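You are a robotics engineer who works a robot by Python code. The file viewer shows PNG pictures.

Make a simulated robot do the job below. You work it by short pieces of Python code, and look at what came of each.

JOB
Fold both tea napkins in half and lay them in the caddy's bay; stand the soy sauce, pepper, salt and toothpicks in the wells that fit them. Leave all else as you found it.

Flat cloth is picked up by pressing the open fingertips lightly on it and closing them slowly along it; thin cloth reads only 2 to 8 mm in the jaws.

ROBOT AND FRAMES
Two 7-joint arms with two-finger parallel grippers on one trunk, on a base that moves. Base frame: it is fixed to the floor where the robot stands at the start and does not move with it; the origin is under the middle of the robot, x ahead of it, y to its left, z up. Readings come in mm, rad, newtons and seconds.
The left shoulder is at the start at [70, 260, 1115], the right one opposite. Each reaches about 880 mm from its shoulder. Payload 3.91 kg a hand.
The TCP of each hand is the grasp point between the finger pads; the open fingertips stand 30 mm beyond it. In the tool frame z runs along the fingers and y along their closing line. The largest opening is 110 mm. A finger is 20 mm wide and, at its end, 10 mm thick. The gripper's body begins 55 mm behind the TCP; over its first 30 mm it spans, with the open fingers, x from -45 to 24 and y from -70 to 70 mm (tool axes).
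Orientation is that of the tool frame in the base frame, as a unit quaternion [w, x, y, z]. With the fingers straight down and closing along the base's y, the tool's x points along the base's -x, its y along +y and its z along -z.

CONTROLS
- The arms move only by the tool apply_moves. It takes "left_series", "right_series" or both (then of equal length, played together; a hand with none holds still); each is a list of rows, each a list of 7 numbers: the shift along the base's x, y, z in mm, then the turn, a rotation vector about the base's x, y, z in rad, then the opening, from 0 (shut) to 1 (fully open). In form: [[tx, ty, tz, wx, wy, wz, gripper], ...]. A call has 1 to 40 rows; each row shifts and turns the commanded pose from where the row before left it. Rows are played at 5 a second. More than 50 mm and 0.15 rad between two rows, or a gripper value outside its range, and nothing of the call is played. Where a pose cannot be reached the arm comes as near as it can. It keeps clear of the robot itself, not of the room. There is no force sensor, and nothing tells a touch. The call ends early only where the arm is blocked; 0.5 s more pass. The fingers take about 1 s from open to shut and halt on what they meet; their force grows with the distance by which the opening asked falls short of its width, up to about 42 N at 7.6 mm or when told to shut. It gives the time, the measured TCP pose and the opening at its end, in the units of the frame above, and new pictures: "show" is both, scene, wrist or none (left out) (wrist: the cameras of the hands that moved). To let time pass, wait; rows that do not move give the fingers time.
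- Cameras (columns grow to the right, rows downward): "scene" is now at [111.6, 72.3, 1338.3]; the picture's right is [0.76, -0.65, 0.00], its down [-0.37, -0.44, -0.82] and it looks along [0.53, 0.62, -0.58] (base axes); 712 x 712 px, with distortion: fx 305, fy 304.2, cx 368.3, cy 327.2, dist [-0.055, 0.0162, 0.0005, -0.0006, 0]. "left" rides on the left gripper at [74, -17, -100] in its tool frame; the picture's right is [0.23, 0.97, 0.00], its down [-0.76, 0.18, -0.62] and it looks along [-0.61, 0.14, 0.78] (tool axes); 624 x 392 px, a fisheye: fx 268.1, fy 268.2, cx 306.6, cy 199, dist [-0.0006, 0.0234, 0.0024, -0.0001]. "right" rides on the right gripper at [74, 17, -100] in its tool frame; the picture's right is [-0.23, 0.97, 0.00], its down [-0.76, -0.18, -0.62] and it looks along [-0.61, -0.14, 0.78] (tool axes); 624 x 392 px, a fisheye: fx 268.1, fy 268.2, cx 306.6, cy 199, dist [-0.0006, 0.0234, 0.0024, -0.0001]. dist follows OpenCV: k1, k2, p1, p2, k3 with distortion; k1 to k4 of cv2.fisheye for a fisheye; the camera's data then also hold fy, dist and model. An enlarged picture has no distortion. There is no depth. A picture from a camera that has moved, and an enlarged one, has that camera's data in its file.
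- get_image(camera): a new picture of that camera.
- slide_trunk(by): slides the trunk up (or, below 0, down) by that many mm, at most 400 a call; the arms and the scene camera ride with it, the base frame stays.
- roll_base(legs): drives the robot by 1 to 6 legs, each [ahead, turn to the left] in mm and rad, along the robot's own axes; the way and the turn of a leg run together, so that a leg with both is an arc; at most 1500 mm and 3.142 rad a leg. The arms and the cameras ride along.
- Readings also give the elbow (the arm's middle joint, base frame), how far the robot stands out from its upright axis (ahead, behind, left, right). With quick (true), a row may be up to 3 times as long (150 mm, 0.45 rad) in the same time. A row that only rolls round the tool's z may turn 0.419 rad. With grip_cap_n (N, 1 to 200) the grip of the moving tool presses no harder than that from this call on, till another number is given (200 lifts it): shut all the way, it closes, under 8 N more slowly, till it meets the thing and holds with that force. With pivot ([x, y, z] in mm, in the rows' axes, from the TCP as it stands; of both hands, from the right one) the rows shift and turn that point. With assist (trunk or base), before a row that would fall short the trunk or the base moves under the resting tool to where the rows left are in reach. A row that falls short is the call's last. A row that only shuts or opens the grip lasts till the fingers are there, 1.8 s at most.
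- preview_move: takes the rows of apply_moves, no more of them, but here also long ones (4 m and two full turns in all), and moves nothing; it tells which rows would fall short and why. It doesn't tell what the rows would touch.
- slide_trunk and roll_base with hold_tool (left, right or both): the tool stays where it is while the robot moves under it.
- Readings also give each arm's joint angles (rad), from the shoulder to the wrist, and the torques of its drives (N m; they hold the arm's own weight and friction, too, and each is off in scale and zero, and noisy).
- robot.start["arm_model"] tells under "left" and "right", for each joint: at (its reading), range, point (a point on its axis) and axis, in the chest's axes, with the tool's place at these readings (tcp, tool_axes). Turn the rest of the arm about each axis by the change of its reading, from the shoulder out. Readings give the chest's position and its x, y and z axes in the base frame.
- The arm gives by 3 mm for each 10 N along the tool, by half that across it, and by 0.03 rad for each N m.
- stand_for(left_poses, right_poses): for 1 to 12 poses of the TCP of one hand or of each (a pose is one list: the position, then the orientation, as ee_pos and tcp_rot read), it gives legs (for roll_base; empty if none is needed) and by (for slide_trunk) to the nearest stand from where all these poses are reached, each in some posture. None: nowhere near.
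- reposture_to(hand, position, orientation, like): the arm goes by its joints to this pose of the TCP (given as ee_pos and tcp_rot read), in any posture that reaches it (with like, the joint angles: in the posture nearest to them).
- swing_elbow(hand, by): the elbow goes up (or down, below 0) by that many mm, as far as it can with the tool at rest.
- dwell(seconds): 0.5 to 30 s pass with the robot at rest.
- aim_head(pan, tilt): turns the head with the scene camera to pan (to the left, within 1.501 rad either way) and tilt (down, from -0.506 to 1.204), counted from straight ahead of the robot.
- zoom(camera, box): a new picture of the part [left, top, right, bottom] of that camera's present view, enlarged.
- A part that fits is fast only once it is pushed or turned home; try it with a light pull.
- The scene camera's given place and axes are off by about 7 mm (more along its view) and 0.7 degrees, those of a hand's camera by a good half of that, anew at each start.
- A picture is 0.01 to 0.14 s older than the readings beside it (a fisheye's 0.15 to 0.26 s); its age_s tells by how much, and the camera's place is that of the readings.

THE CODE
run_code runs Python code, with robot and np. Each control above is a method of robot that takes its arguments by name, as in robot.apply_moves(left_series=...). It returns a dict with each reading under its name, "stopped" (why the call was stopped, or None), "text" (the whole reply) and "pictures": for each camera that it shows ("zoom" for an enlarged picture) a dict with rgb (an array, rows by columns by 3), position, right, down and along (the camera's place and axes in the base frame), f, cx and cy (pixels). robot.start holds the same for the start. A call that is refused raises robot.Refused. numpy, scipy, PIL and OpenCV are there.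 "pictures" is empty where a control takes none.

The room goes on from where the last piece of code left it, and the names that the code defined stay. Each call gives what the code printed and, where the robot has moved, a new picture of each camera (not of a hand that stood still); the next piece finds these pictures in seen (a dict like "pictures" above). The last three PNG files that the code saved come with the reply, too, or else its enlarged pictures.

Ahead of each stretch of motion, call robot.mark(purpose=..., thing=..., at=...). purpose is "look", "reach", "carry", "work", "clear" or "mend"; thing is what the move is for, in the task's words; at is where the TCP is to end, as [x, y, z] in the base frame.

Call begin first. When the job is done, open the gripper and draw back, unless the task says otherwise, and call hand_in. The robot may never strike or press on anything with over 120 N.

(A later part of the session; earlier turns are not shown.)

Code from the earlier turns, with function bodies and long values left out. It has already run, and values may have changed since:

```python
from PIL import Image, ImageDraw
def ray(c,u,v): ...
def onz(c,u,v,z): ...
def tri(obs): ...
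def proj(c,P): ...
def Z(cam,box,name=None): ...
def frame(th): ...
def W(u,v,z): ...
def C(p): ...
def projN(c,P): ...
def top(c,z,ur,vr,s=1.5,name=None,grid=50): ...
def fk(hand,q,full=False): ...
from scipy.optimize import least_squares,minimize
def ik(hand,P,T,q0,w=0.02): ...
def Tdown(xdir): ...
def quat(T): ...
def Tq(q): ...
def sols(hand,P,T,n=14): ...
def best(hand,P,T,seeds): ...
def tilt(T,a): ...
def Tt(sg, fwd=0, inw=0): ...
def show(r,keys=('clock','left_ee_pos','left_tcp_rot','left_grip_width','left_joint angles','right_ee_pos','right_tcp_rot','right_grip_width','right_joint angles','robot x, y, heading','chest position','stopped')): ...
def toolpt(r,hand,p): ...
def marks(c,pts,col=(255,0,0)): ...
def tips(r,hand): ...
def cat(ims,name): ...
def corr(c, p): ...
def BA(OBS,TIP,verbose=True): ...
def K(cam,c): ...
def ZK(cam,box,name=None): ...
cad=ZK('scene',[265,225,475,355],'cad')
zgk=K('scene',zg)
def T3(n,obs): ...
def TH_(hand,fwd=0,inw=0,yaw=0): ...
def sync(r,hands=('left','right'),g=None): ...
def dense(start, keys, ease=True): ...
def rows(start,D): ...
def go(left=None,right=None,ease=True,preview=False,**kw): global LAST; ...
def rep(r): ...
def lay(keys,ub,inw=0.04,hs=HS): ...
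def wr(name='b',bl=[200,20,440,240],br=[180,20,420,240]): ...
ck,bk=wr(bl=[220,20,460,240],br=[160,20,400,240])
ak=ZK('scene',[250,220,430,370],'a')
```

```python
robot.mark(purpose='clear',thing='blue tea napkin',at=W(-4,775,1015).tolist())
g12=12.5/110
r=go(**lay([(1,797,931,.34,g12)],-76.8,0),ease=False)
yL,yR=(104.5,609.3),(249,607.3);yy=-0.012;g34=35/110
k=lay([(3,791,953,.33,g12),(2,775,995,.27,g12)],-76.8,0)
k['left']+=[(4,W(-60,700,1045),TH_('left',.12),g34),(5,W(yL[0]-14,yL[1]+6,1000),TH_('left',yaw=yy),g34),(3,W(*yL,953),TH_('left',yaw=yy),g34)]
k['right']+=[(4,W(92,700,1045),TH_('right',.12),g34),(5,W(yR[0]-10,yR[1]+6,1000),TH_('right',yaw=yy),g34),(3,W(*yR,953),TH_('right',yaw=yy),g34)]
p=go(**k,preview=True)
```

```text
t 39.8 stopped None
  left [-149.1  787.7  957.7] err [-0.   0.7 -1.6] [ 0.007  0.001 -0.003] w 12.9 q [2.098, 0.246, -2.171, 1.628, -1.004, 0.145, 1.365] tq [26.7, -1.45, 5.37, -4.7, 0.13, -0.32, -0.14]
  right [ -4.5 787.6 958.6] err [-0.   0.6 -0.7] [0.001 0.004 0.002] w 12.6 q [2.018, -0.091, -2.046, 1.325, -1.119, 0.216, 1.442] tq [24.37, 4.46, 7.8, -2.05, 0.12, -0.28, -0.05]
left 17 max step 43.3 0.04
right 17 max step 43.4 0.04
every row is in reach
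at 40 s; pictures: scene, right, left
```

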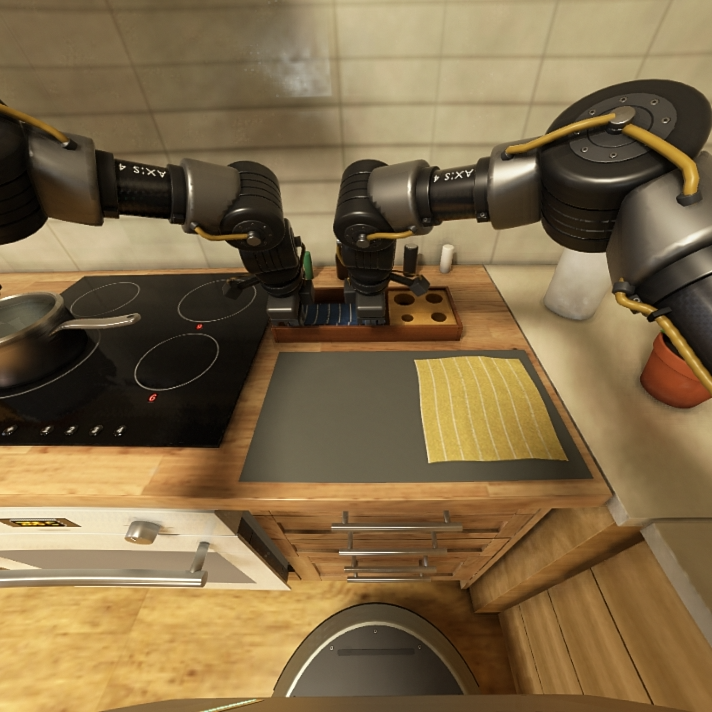

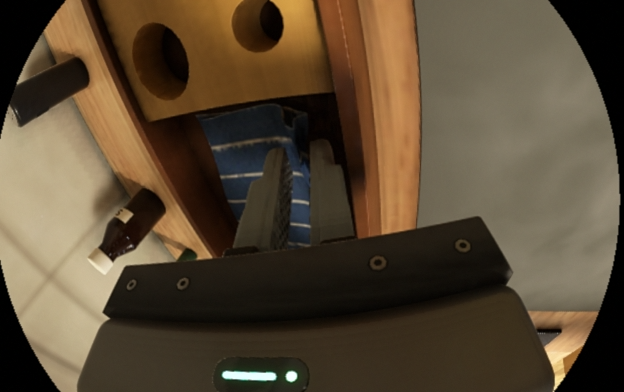

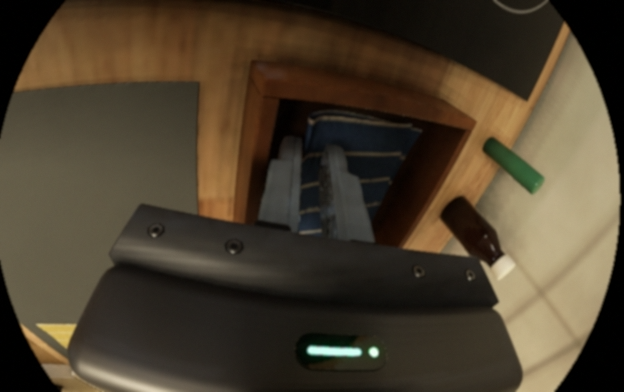

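```python
robot.mark(purpose='reach',thing='yellow tea napkin',at=W(*yR,940).tolist())
r=go(**k)
ak=ZK('scene',[265,250,415,370],'a')
top(ak,919,(-210,60),(740,930),3.5,'t1',25)
ck,bk=wr(bl=[120,20,500,260],br=[120,20,500,260])
```

```text
t 43.7 stopped None
  left [104.3 610.4 951.6] err [-0.2  1.1 -1.4] [ 0.002  0.001 -0.005] w 34.6 q [2.084, -0.286, -1.894, 1.496, -1.131, 0.52, 1.799] tq [22.26, 2.81, 4.85, -4.39, 0.08, -0.12, -0.04]
  right [250.4 608.5 952.9] err [ 1.4  1.2 -0.1] [0.005 0.004 0.002] w 35.4 q [2.161, 0.639, -2.046, 2.182, -1.218, 0.318, 1.503] tq [19.25, -4.59, 8.78, -1.0, 0.03, -0.02, -0.02]
at 44 s; pictures: scene, right, left, a.png, t1.png, b.png
```

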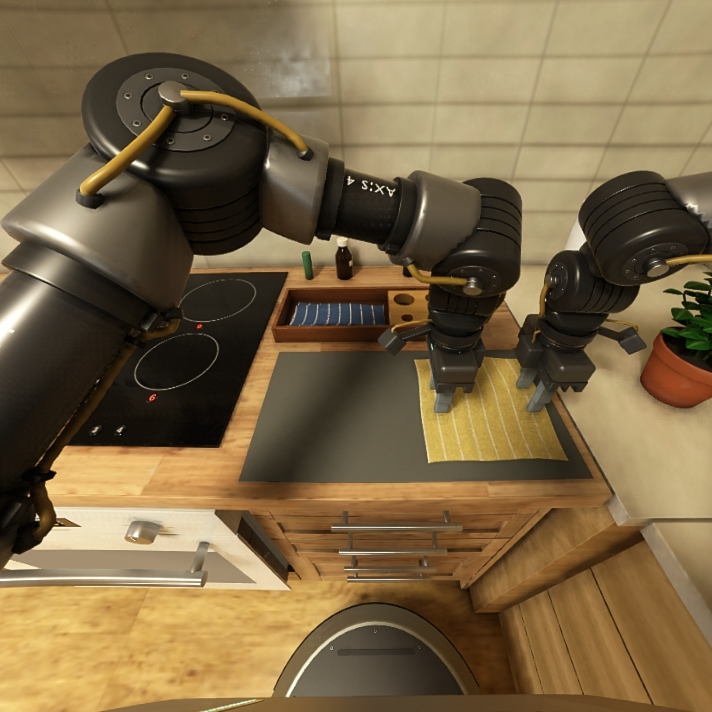

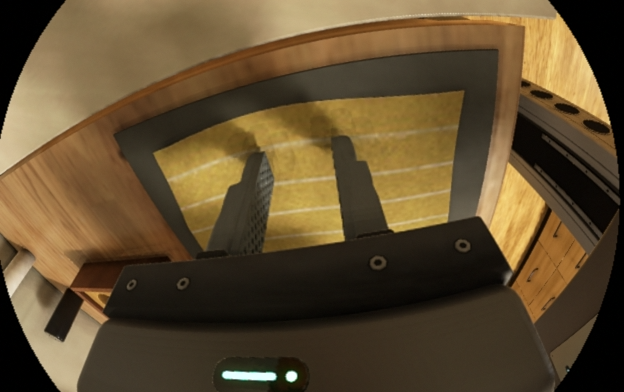

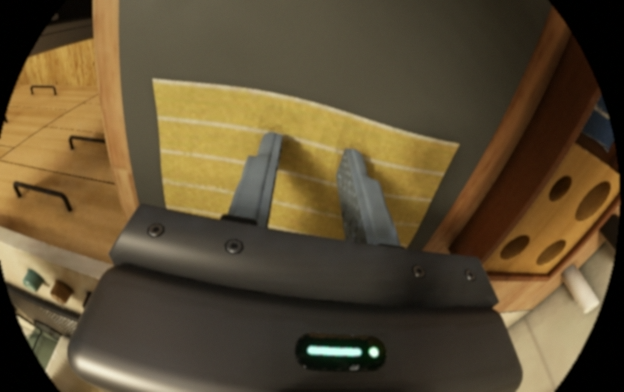

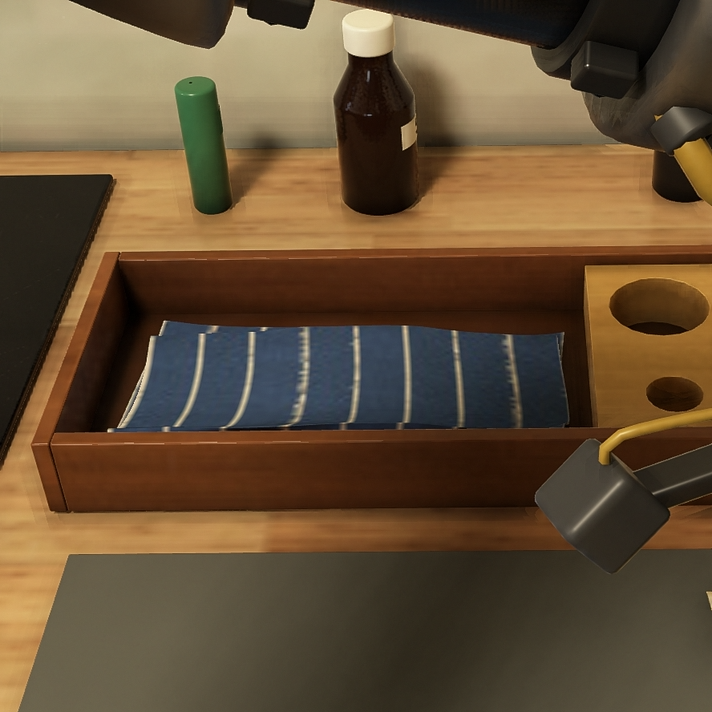

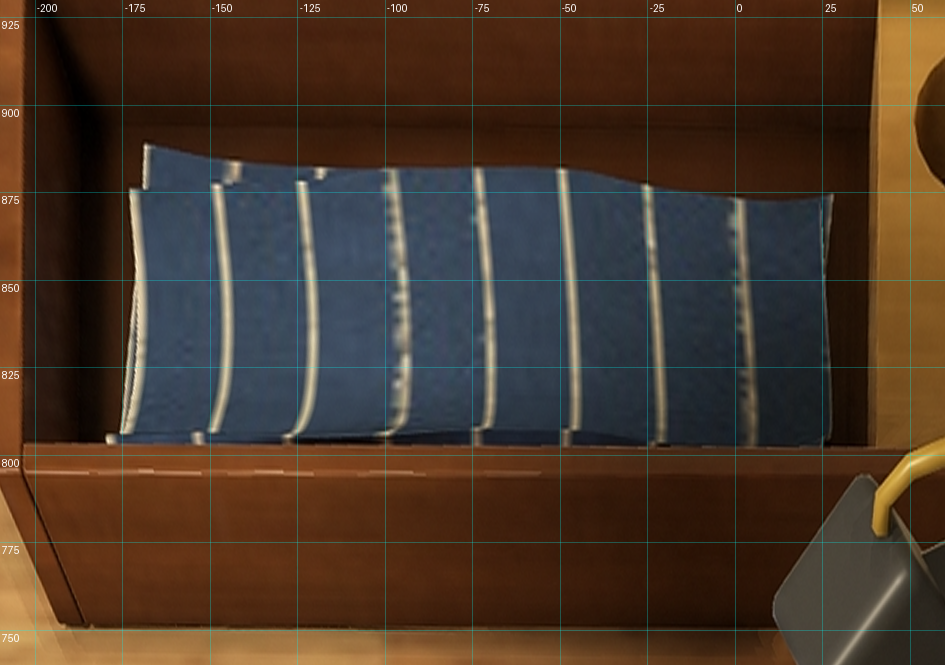

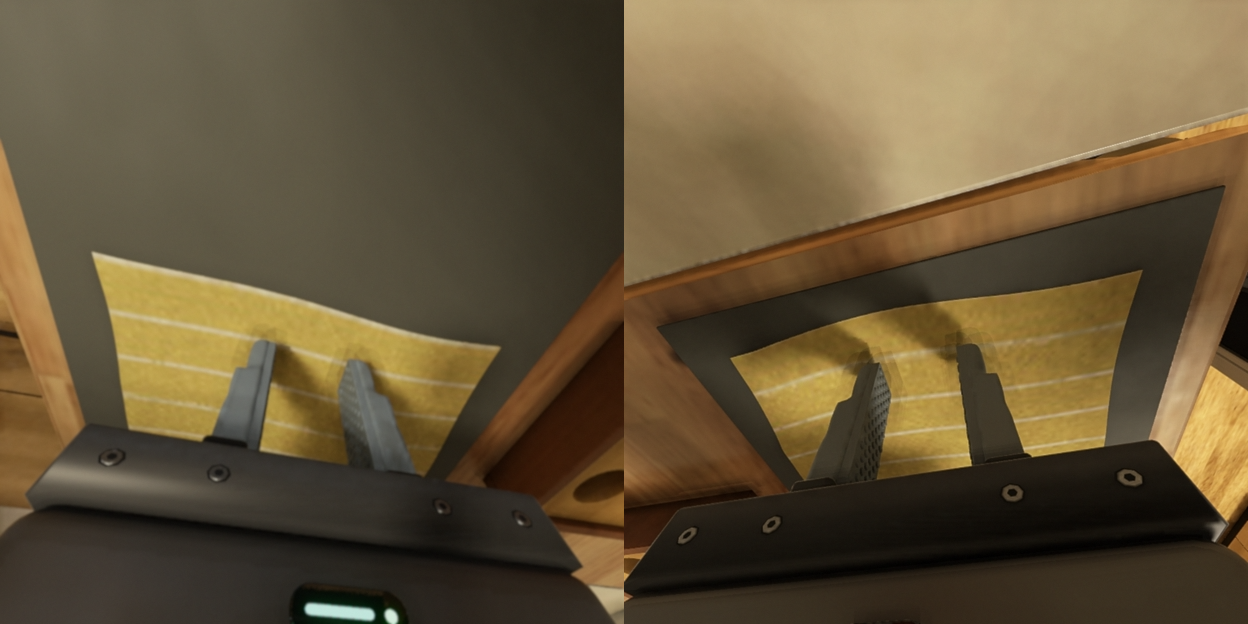

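```python
for c_,pa,pb in ((ck,(92,252),(501,347)),(bk,(518,270),(107,357))):
    a=onz(c_,*pa,912);b=onz(c_,*pb,912);print(np.linalg.norm(a-b).round(1),C((a+b)/2).round(1))
yL,yR=(104.5,608.8),(248.5,606.8)
r=go(left=[(3,W(*yL,942.2),TH_('left',yaw=yy),g34)],right=[(3,W(*yR,940.3),TH_('right',yaw=yy),g34)])
```

```text
200.2 [ 74.9 607.7 912. ]
200.5 [273.  603.9 912. ]
t 44.6 stopped None
  left [103.9 609.4 944. ] err [-0.6  0.6  1.8] [ 0.004  0.001 -0.005] w 34.5 q [2.065, -0.29, -1.902, 1.497, -1.124, 0.499, 1.801] tq [20.77, 1.48, 4.32, -3.89, 0.15, 0.04, -0.1]
  right [249.1 606.1 943. ] err [ 0.6 -0.7  2.7] [ 0.005  0.004 -0.001] w 35.1 q [2.138, 0.635, -2.047, 2.185, -1.213, 0.293, 1.508] tq [14.93, -5.03, 7.15, -0.16, 0.64, 0.12, 0.01]
at 45 s; pictures: scene, right, left
```

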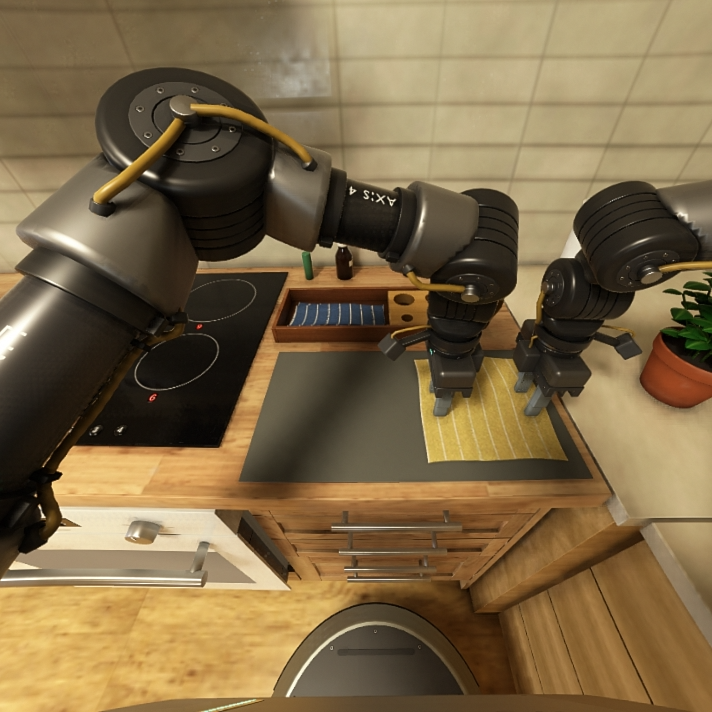

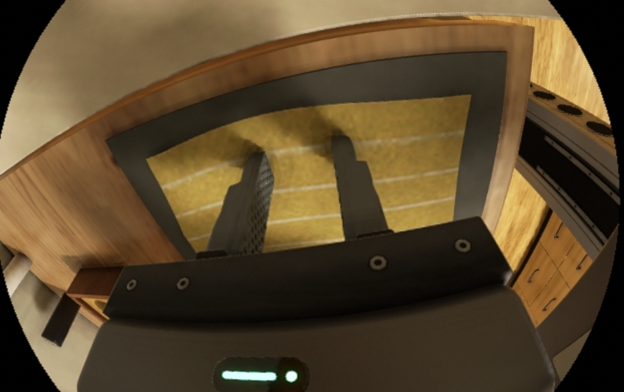

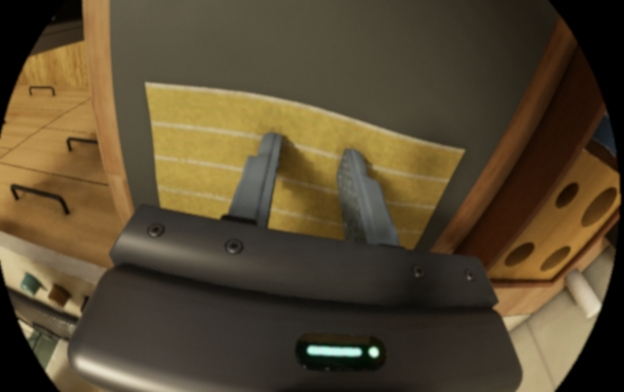

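```python
robot.mark(purpose='work',thing='yellow tea napkin',at=W(*yR,941).tolist())
r=go(left=[(7,W(*yL,942.2),TH_('left',yaw=yy),0),(1,W(*yL,942.2),TH_('left',yaw=yy),0)],right=[(7,W(*yR,940.3),TH_('right',yaw=yy),0),(1,W(*yR,940.3),TH_('right',yaw=yy),0)],ease=False)
ck,bk=wr(bl=[250,70,380,200],br=[230,70,360,200])
a=Z('scene',[400,330,590,490],'a')
```

```text
t 46.8 stopped None
  left [105.2 608.5 943. ] err [ 0.7 -0.3  0.8] [ 0.004 -0.001 -0.005] w 1.6 q [2.063, -0.288, -1.901, 1.497, -1.122, 0.499, 1.801] tq [21.58, 2.28, 4.16, -3.83, -0.07, -0.09, -0.12]
  right [247.9 606.4 943.1] err [-0.6 -0.4  2.8] [0.004 0.001 0.005] w 2.1 q [2.136, 0.637, -2.047, 2.182, -1.211, 0.297, 1.501] tq [16.34, -3.3, 6.62, -0.74, -0.2, -0.31, -0.03]
at 47 s; pictures: scene, right, left, b.png, a.png
```

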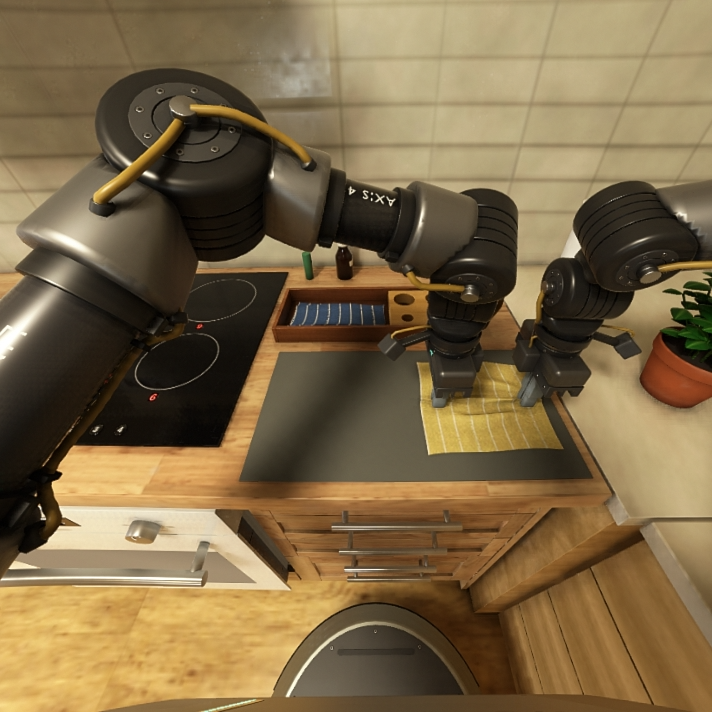

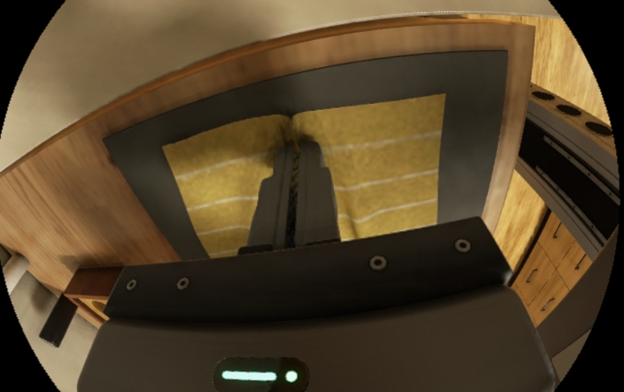

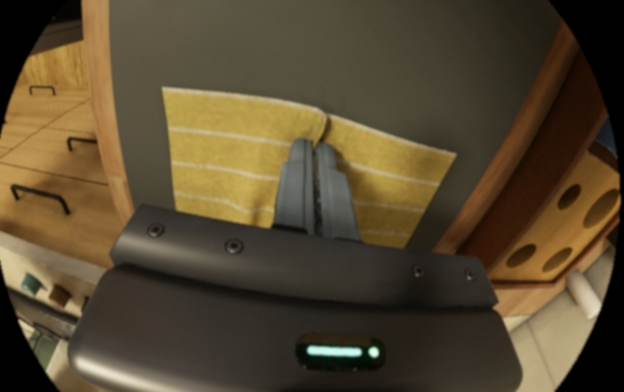

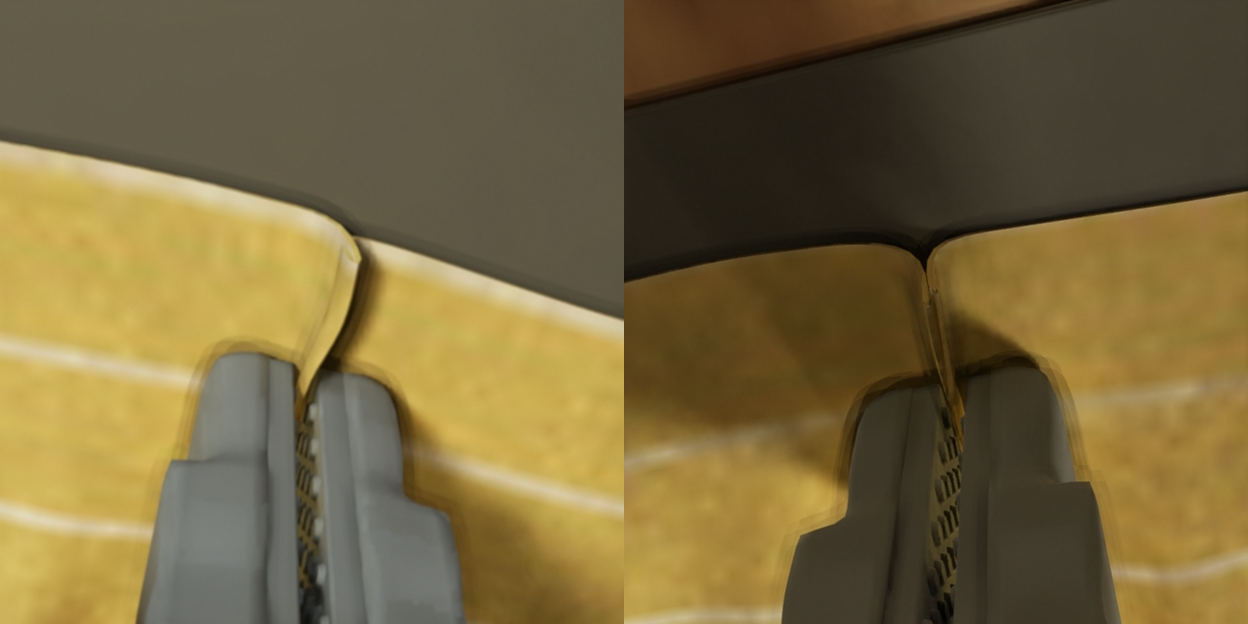

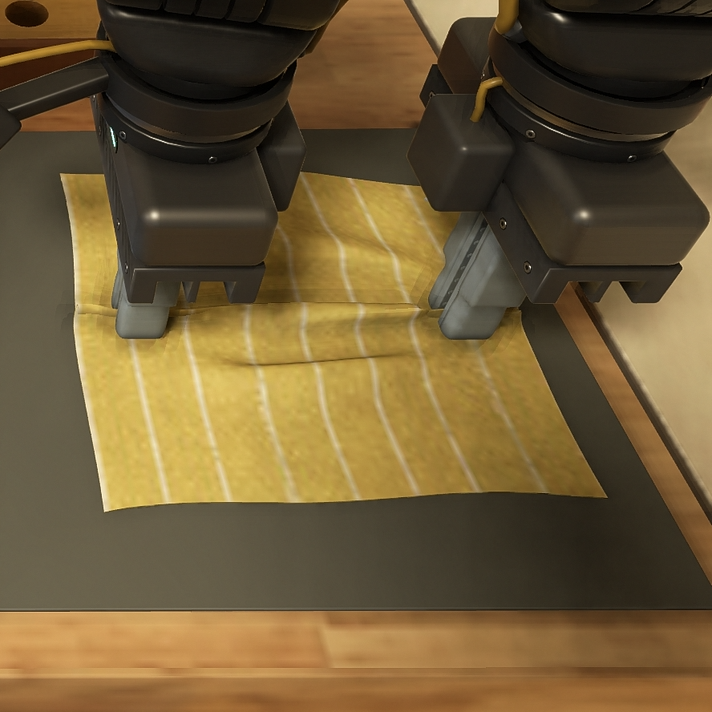

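```python
hs=72.0
k=lay([(5,750,1056,.2,0)],-76.5,0,hs)
k['left']=[(6,W(*yL,1030),TH_('left',yaw=yy),0),(6,W(-25,655,1076),TH_('left',.05),0)]+k['left']
k['right']=[(6,W(*yR,1030),TH_('right',yaw=yy),0),(6,W(-25+2*hs,655,1076),TH_('right',.05),0)]+k['right']
p=go(**k,preview=True)
if 'every row' in p['text']:
    robot.mark(purpose='work',thing='yellow tea napkin',at=W(-4.5,744,1085).tolist())
    r=go(**k)
    ck,bk=wr(bl=[270,40,470,240],br=[150,40,350,240])
    ak=ZK('scene',[250,230,430,390],'a')
```

```text
left 17 max step 39.8 0.041
right 17 max step 39.9 0.041
every row is in reach
t 50.8 stopped None
  left [-148.   743.9 1082.9] err [ 0.5 -0.1 -2.5] [ 0.007  0.003 -0.003] w 1.6 q [2.325, 0.23, -2.108, 1.567, -1.175, 0.534, 1.292] tq [25.23, -1.19, 4.45, -6.02, 0.0, -0.22, -0.11]
  right [  -4.1  742.1 1083.4] err [ 0.4 -1.9 -2. ] [0.001 0.001 0.001] w 2.1 q [2.29, -0.12, -2.075, 1.279, -1.171, 0.651, 1.401] tq [21.83, 8.37, 6.23, -2.79, 0.15, -0.3, 0.0]
at 51 s; pictures: scene, right, left, b.png, a.png
```

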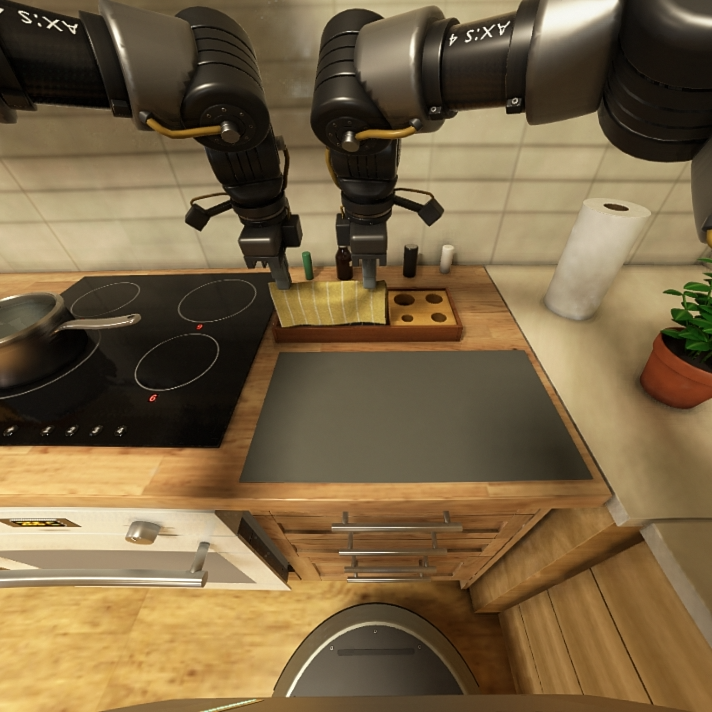

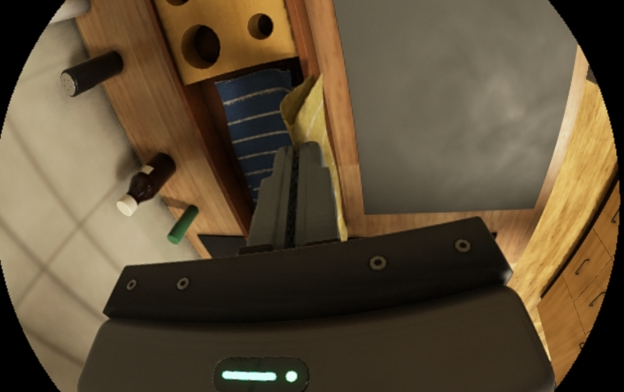

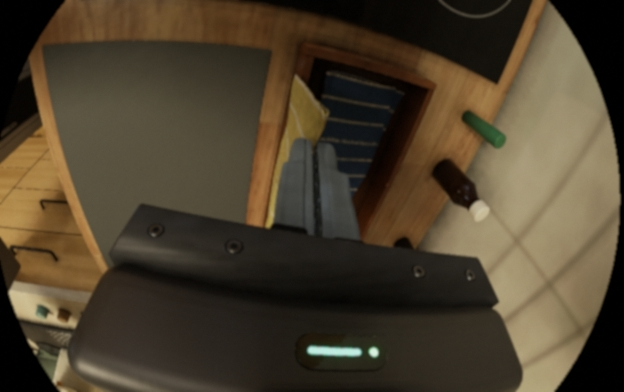

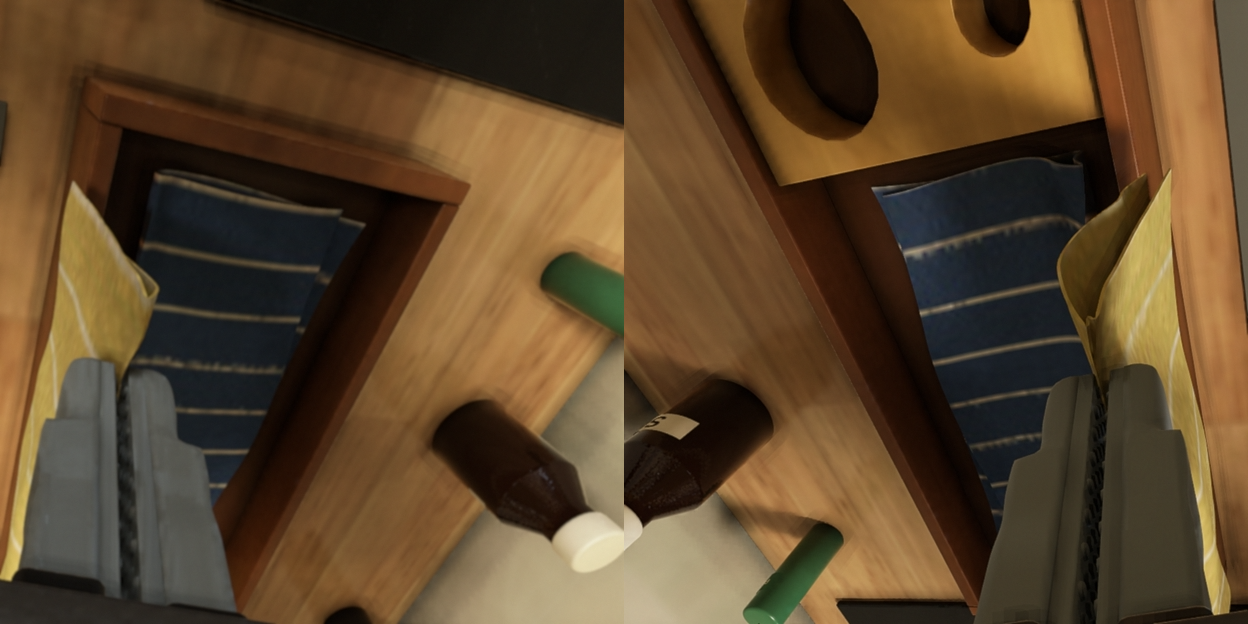

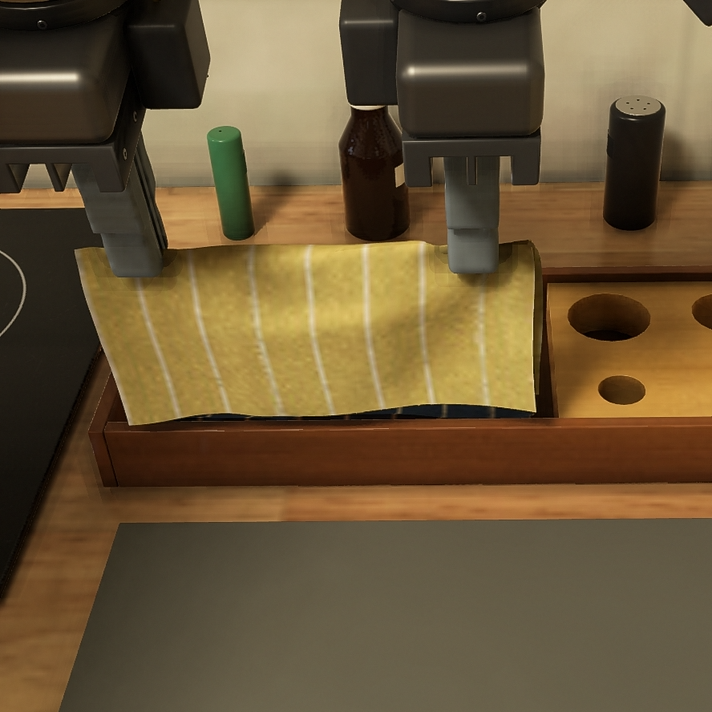

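```python
pl=T3('low left',[(ak,129,425),(ck,75,181)]);pr=T3('low right',[(ak,535,411),(bk,547,170)])
ub=-76.5+(-75.3-(C(pl)[0]+C(pr)[0])/2);print(ub)
ub=float(np.clip(ub,-80,-73))
robot.mark(purpose='carry',thing='yellow tea napkin',at=W(ub+hs,789,964).tolist())
r=go(**lay([(6,866,1048,.44,0),(3,879,1025,.46,0),(3,875,1010,.46,0),(3,857,996,.43,0),(4,835,973,.38,0)],ub,0,hs))
ck,bk=wr(bl=[220,20,460,240],br=[160,20,400,240])
ak=ZK('scene',[250,220,430,370],'a')
```

```text
low left [-172.3  752.6  959.2] [0.2, 0.2]
low right [ 24.7 742.1 973. ] [0.8, 0.8]
-77.97790119424562
t 55.3 stopped None
  left [-150.9  823.2 1000.9] err [-0.9 -0.7  0. ] [ 0.004 -0.    -0.005] w 1.6 q [2.131, 0.209, -2.171, 1.461, -1.023, 0.23, 1.255] tq [28.12, -1.41, 5.0, -5.55, 0.15, -0.3, -0.13]
  right [  -5.8  824.7 1000.1] err [ 0.1  0.8 -0.8] [0.003 0.002 0.003] w 2.0 q [2.056, -0.143, -2.082, 1.126, -1.124, 0.311, 1.314] tq [24.71, 6.33, 6.55, -2.8, 0.15, -0.29, -0.06]
at 55 s; pictures: scene, right, left, b.png, a.png
```

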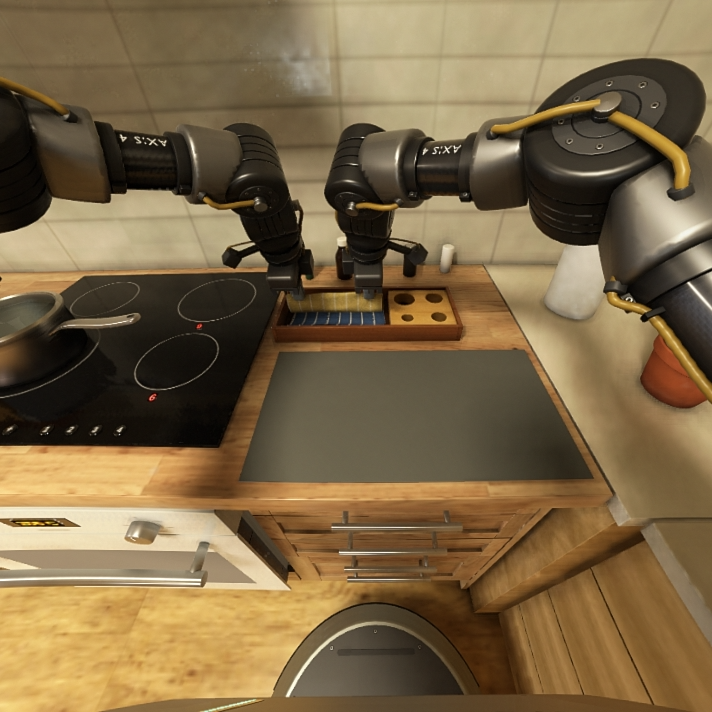

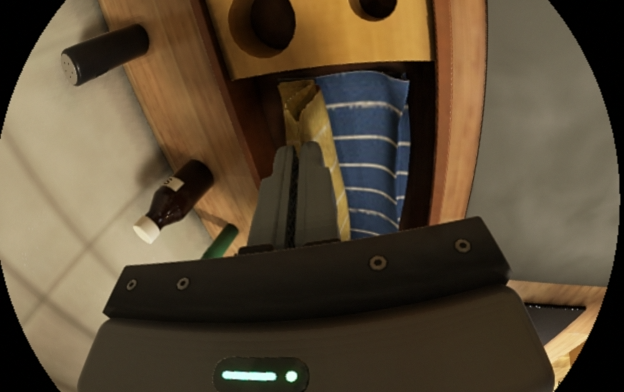

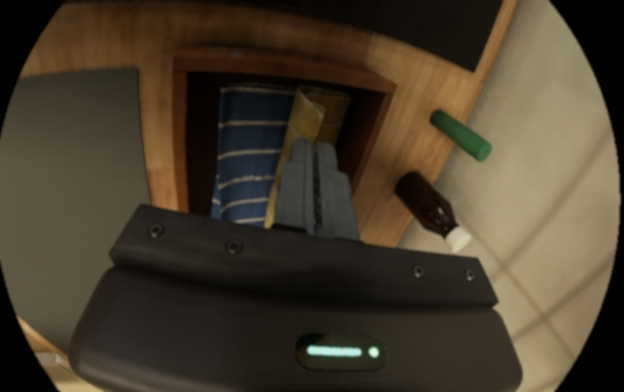

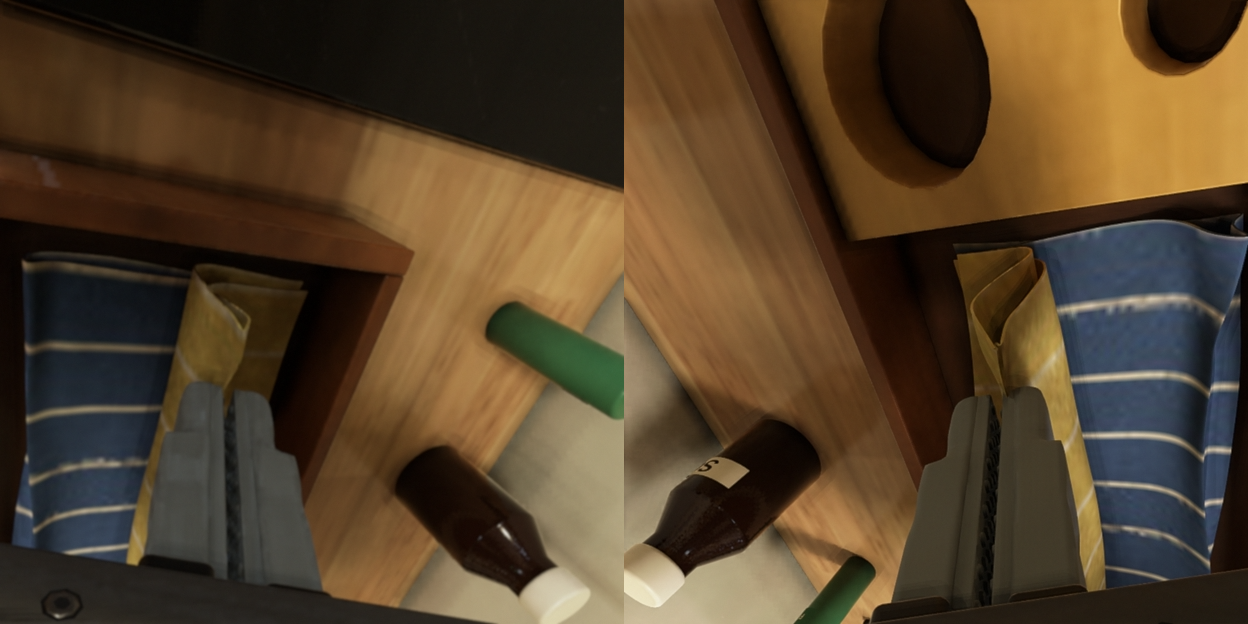

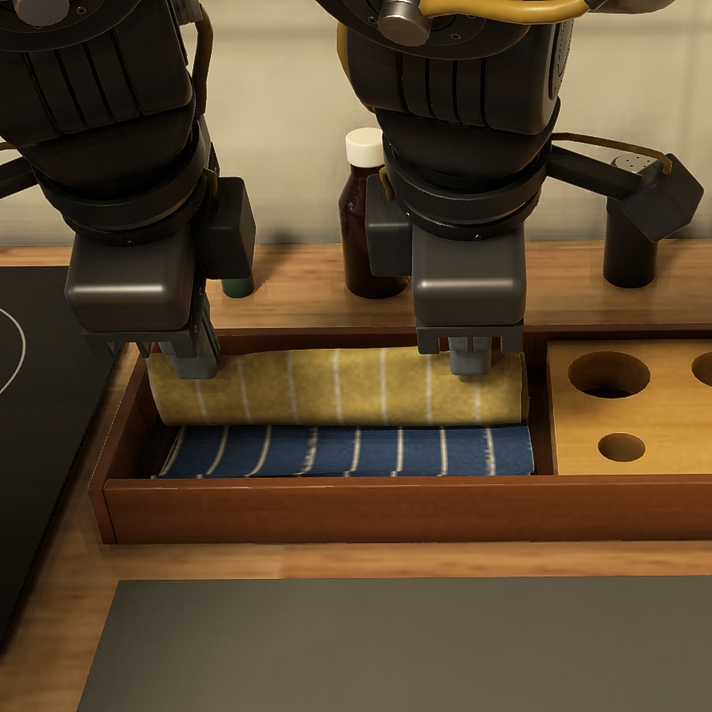

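```python
r=go(**lay([(3,815,953,.36,0),(4,797.5,937,.34,0)],ub,0,hs))
robot.mark(purpose='clear',thing='yellow tea napkin',at=W(-5,775,1015).tolist())
r=go(**lay([(1,797.5,937,.34,13/110)],ub,0,hs),ease=False)
ck,bk=wr(bl=[250,40,450,240],br=[160,40,360,240])
sk=ZK('scene',[395,225,475,305],'a')
def cyl(views):
    # views: (cam,(left edge px),(right edge px)); vertical axis place and radius
    def f(x):
        res=[]
        for c,a,b in views:
            for px,s in ((a,1),(b,-1)):
                o,d=ray(c,*px);n=np.array([d[1],-d[0]]);n/=np.linalg.norm(n)
                res.append(abs((x[:2]-o[:2])@n)-x[2])
        return res
    p,_=tri([(c,(a[0]+b[0])/2,(a[1]+b[1])/2) for c,a,b in views])
    s=least_squares(f,[p[0],p[1],15]);return C(np.r_[s.x[:2],0])[:2].round(1),round(2*s.x[2],1),np.round(s.fun,1)
print('wall',C(onz(cad,330,276,909.5)))
```

```text
t 57.1 stopped None
  left [-149.4  788.4  964. ] err [ 0.5  0.9 -1.3] [ 0.006 -0.002 -0.004] w 1.6 q [2.108, 0.246, -2.169, 1.627, -1.007, 0.155, 1.361] tq [27.64, -1.62, 4.42, -4.96, -0.14, -0.29, -0.17]
  right [ -4.4 786.7 965.6] err [ 1.6 -0.8  0.3] [0.005 0.007 0.004] w 2.0 q [2.021, -0.087, -2.026, 1.319, -1.138, 0.213, 1.433] tq [23.63, 4.79, 7.01, -2.1, -0.08, -0.26, -0.07]
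t 58.1 stopped None
  left [-150.8  788.4  964.5] err [-0.8  0.9 -0.8] [ 0.006 -0.002 -0.004] w 12.6 q [2.11, 0.246, -2.169, 1.625, -1.007, 0.157, 1.36] tq [27.28, -1.96, 4.97, -4.71, 0.07, -0.34, -0.14]
  right [ -5.3 787.3 963.8] err [ 0.7 -0.2 -1.5] [0.003 0.005 0.004] w 12.7 q [2.021, -0.089, -2.026, 1.321, -1.138, 0.213, 1.433] tq [24.8, 5.46, 7.76, -1.99, 0.15, -0.28, -0.05]
wall [ -23.766 1072.916  909.5  ]
at 58 s; pictures: scene, right, left, b.png, a.png
```

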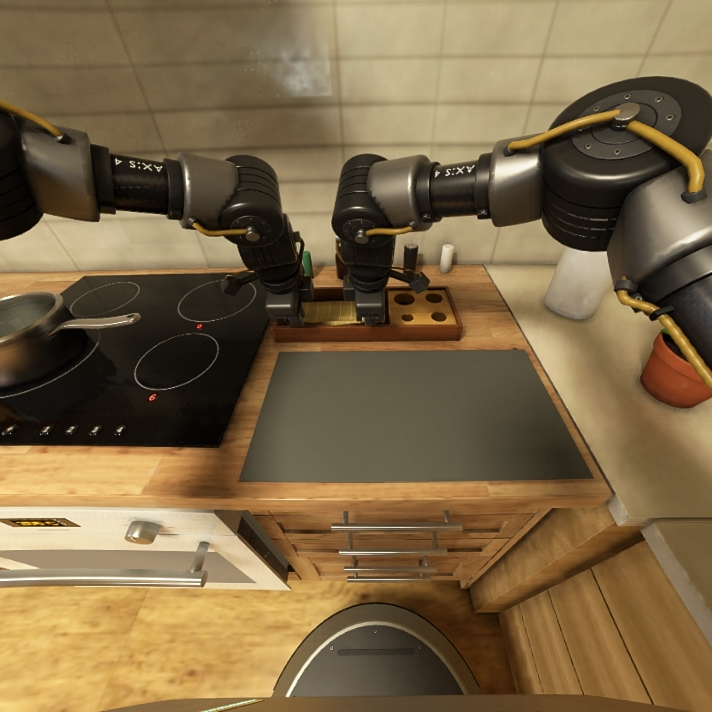

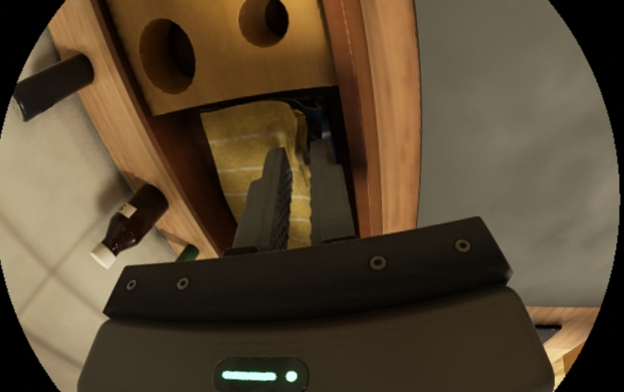

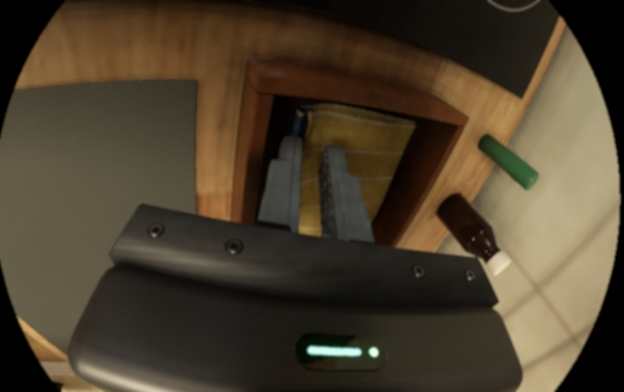

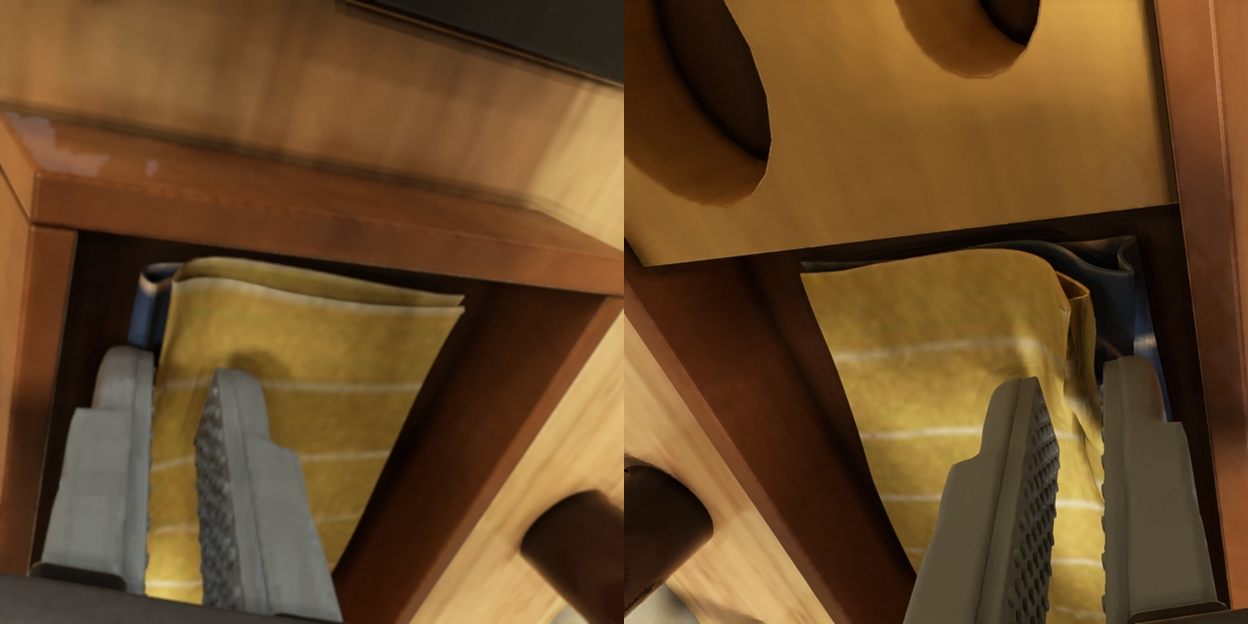

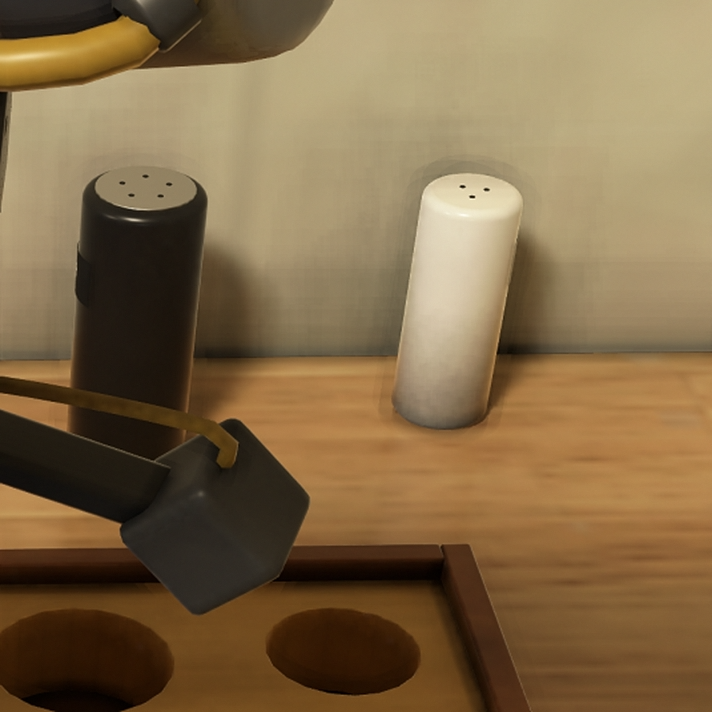

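```python
m1=ZK('left',[425,185,525,285]);m2=ZK('left',[465,120,550,205]);m3=ZK('right',[80,175,180,275]);m4=ZK('right',[5,35,105,135])
cat([Image.fromarray(m1['rgb']),Image.fromarray(m2['rgb'])],'a');cat([Image.fromarray(m3['rgb']),Image.fromarray(m4['rgb'])],'b')
T3('salt top',[(sk,474,191),(zgk,620,239)])
print(cyl([(sk,(409,290),(510,290)),(zgk,(598,290),(640,290))]))
print('salt bottom front',C(onz(sk,440,429,909.5)))
print('pepper',cyl([(sk,(74,340),(194,340)),(zgk,(451,320),(503,320))]))
print('soy',cyl([(cad,(242,285),(299,285)),(zgk,(185,345),(254,345))]),C(onz(cad,272,324,909.5)))
print('green',cyl([(cad,(132,280),(161,280)),(zgk,(53,340),(86,340))]),C(onz(cad,151,323.5,909.5)))
print('pepper front',C(onz(cad,488,315,909.5)))
```

```text
salt top [ 203.4 1050.7  977. ] [0.7, 0.7]
(array([ 201. , 1039.1]), np.float64(28.9), array([ 0.1,  0.1, -0.1, -0.1]))
salt bottom front [ 199.618 1029.59   909.5  ]
pepper (array([ 102., 1022.]), np.float64(35.1), array([ 0.1,  0.1, -0.1, -0.1]))
soy (array([ -68. , 1008.5]), np.float64(43.7), array([-0., -0.,  0.,  0.])) [-68.11 998.   909.5 ]
green (array([-164.5, 1016.7]), np.float64(21.1), array([ 0.6,  0.3, -0.6, -0.3])) [-163.106 1001.25   909.5  ]
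pepper front [ 101.166 1006.942  909.5  ]
at 58 s; pictures: a.png, b.png
```

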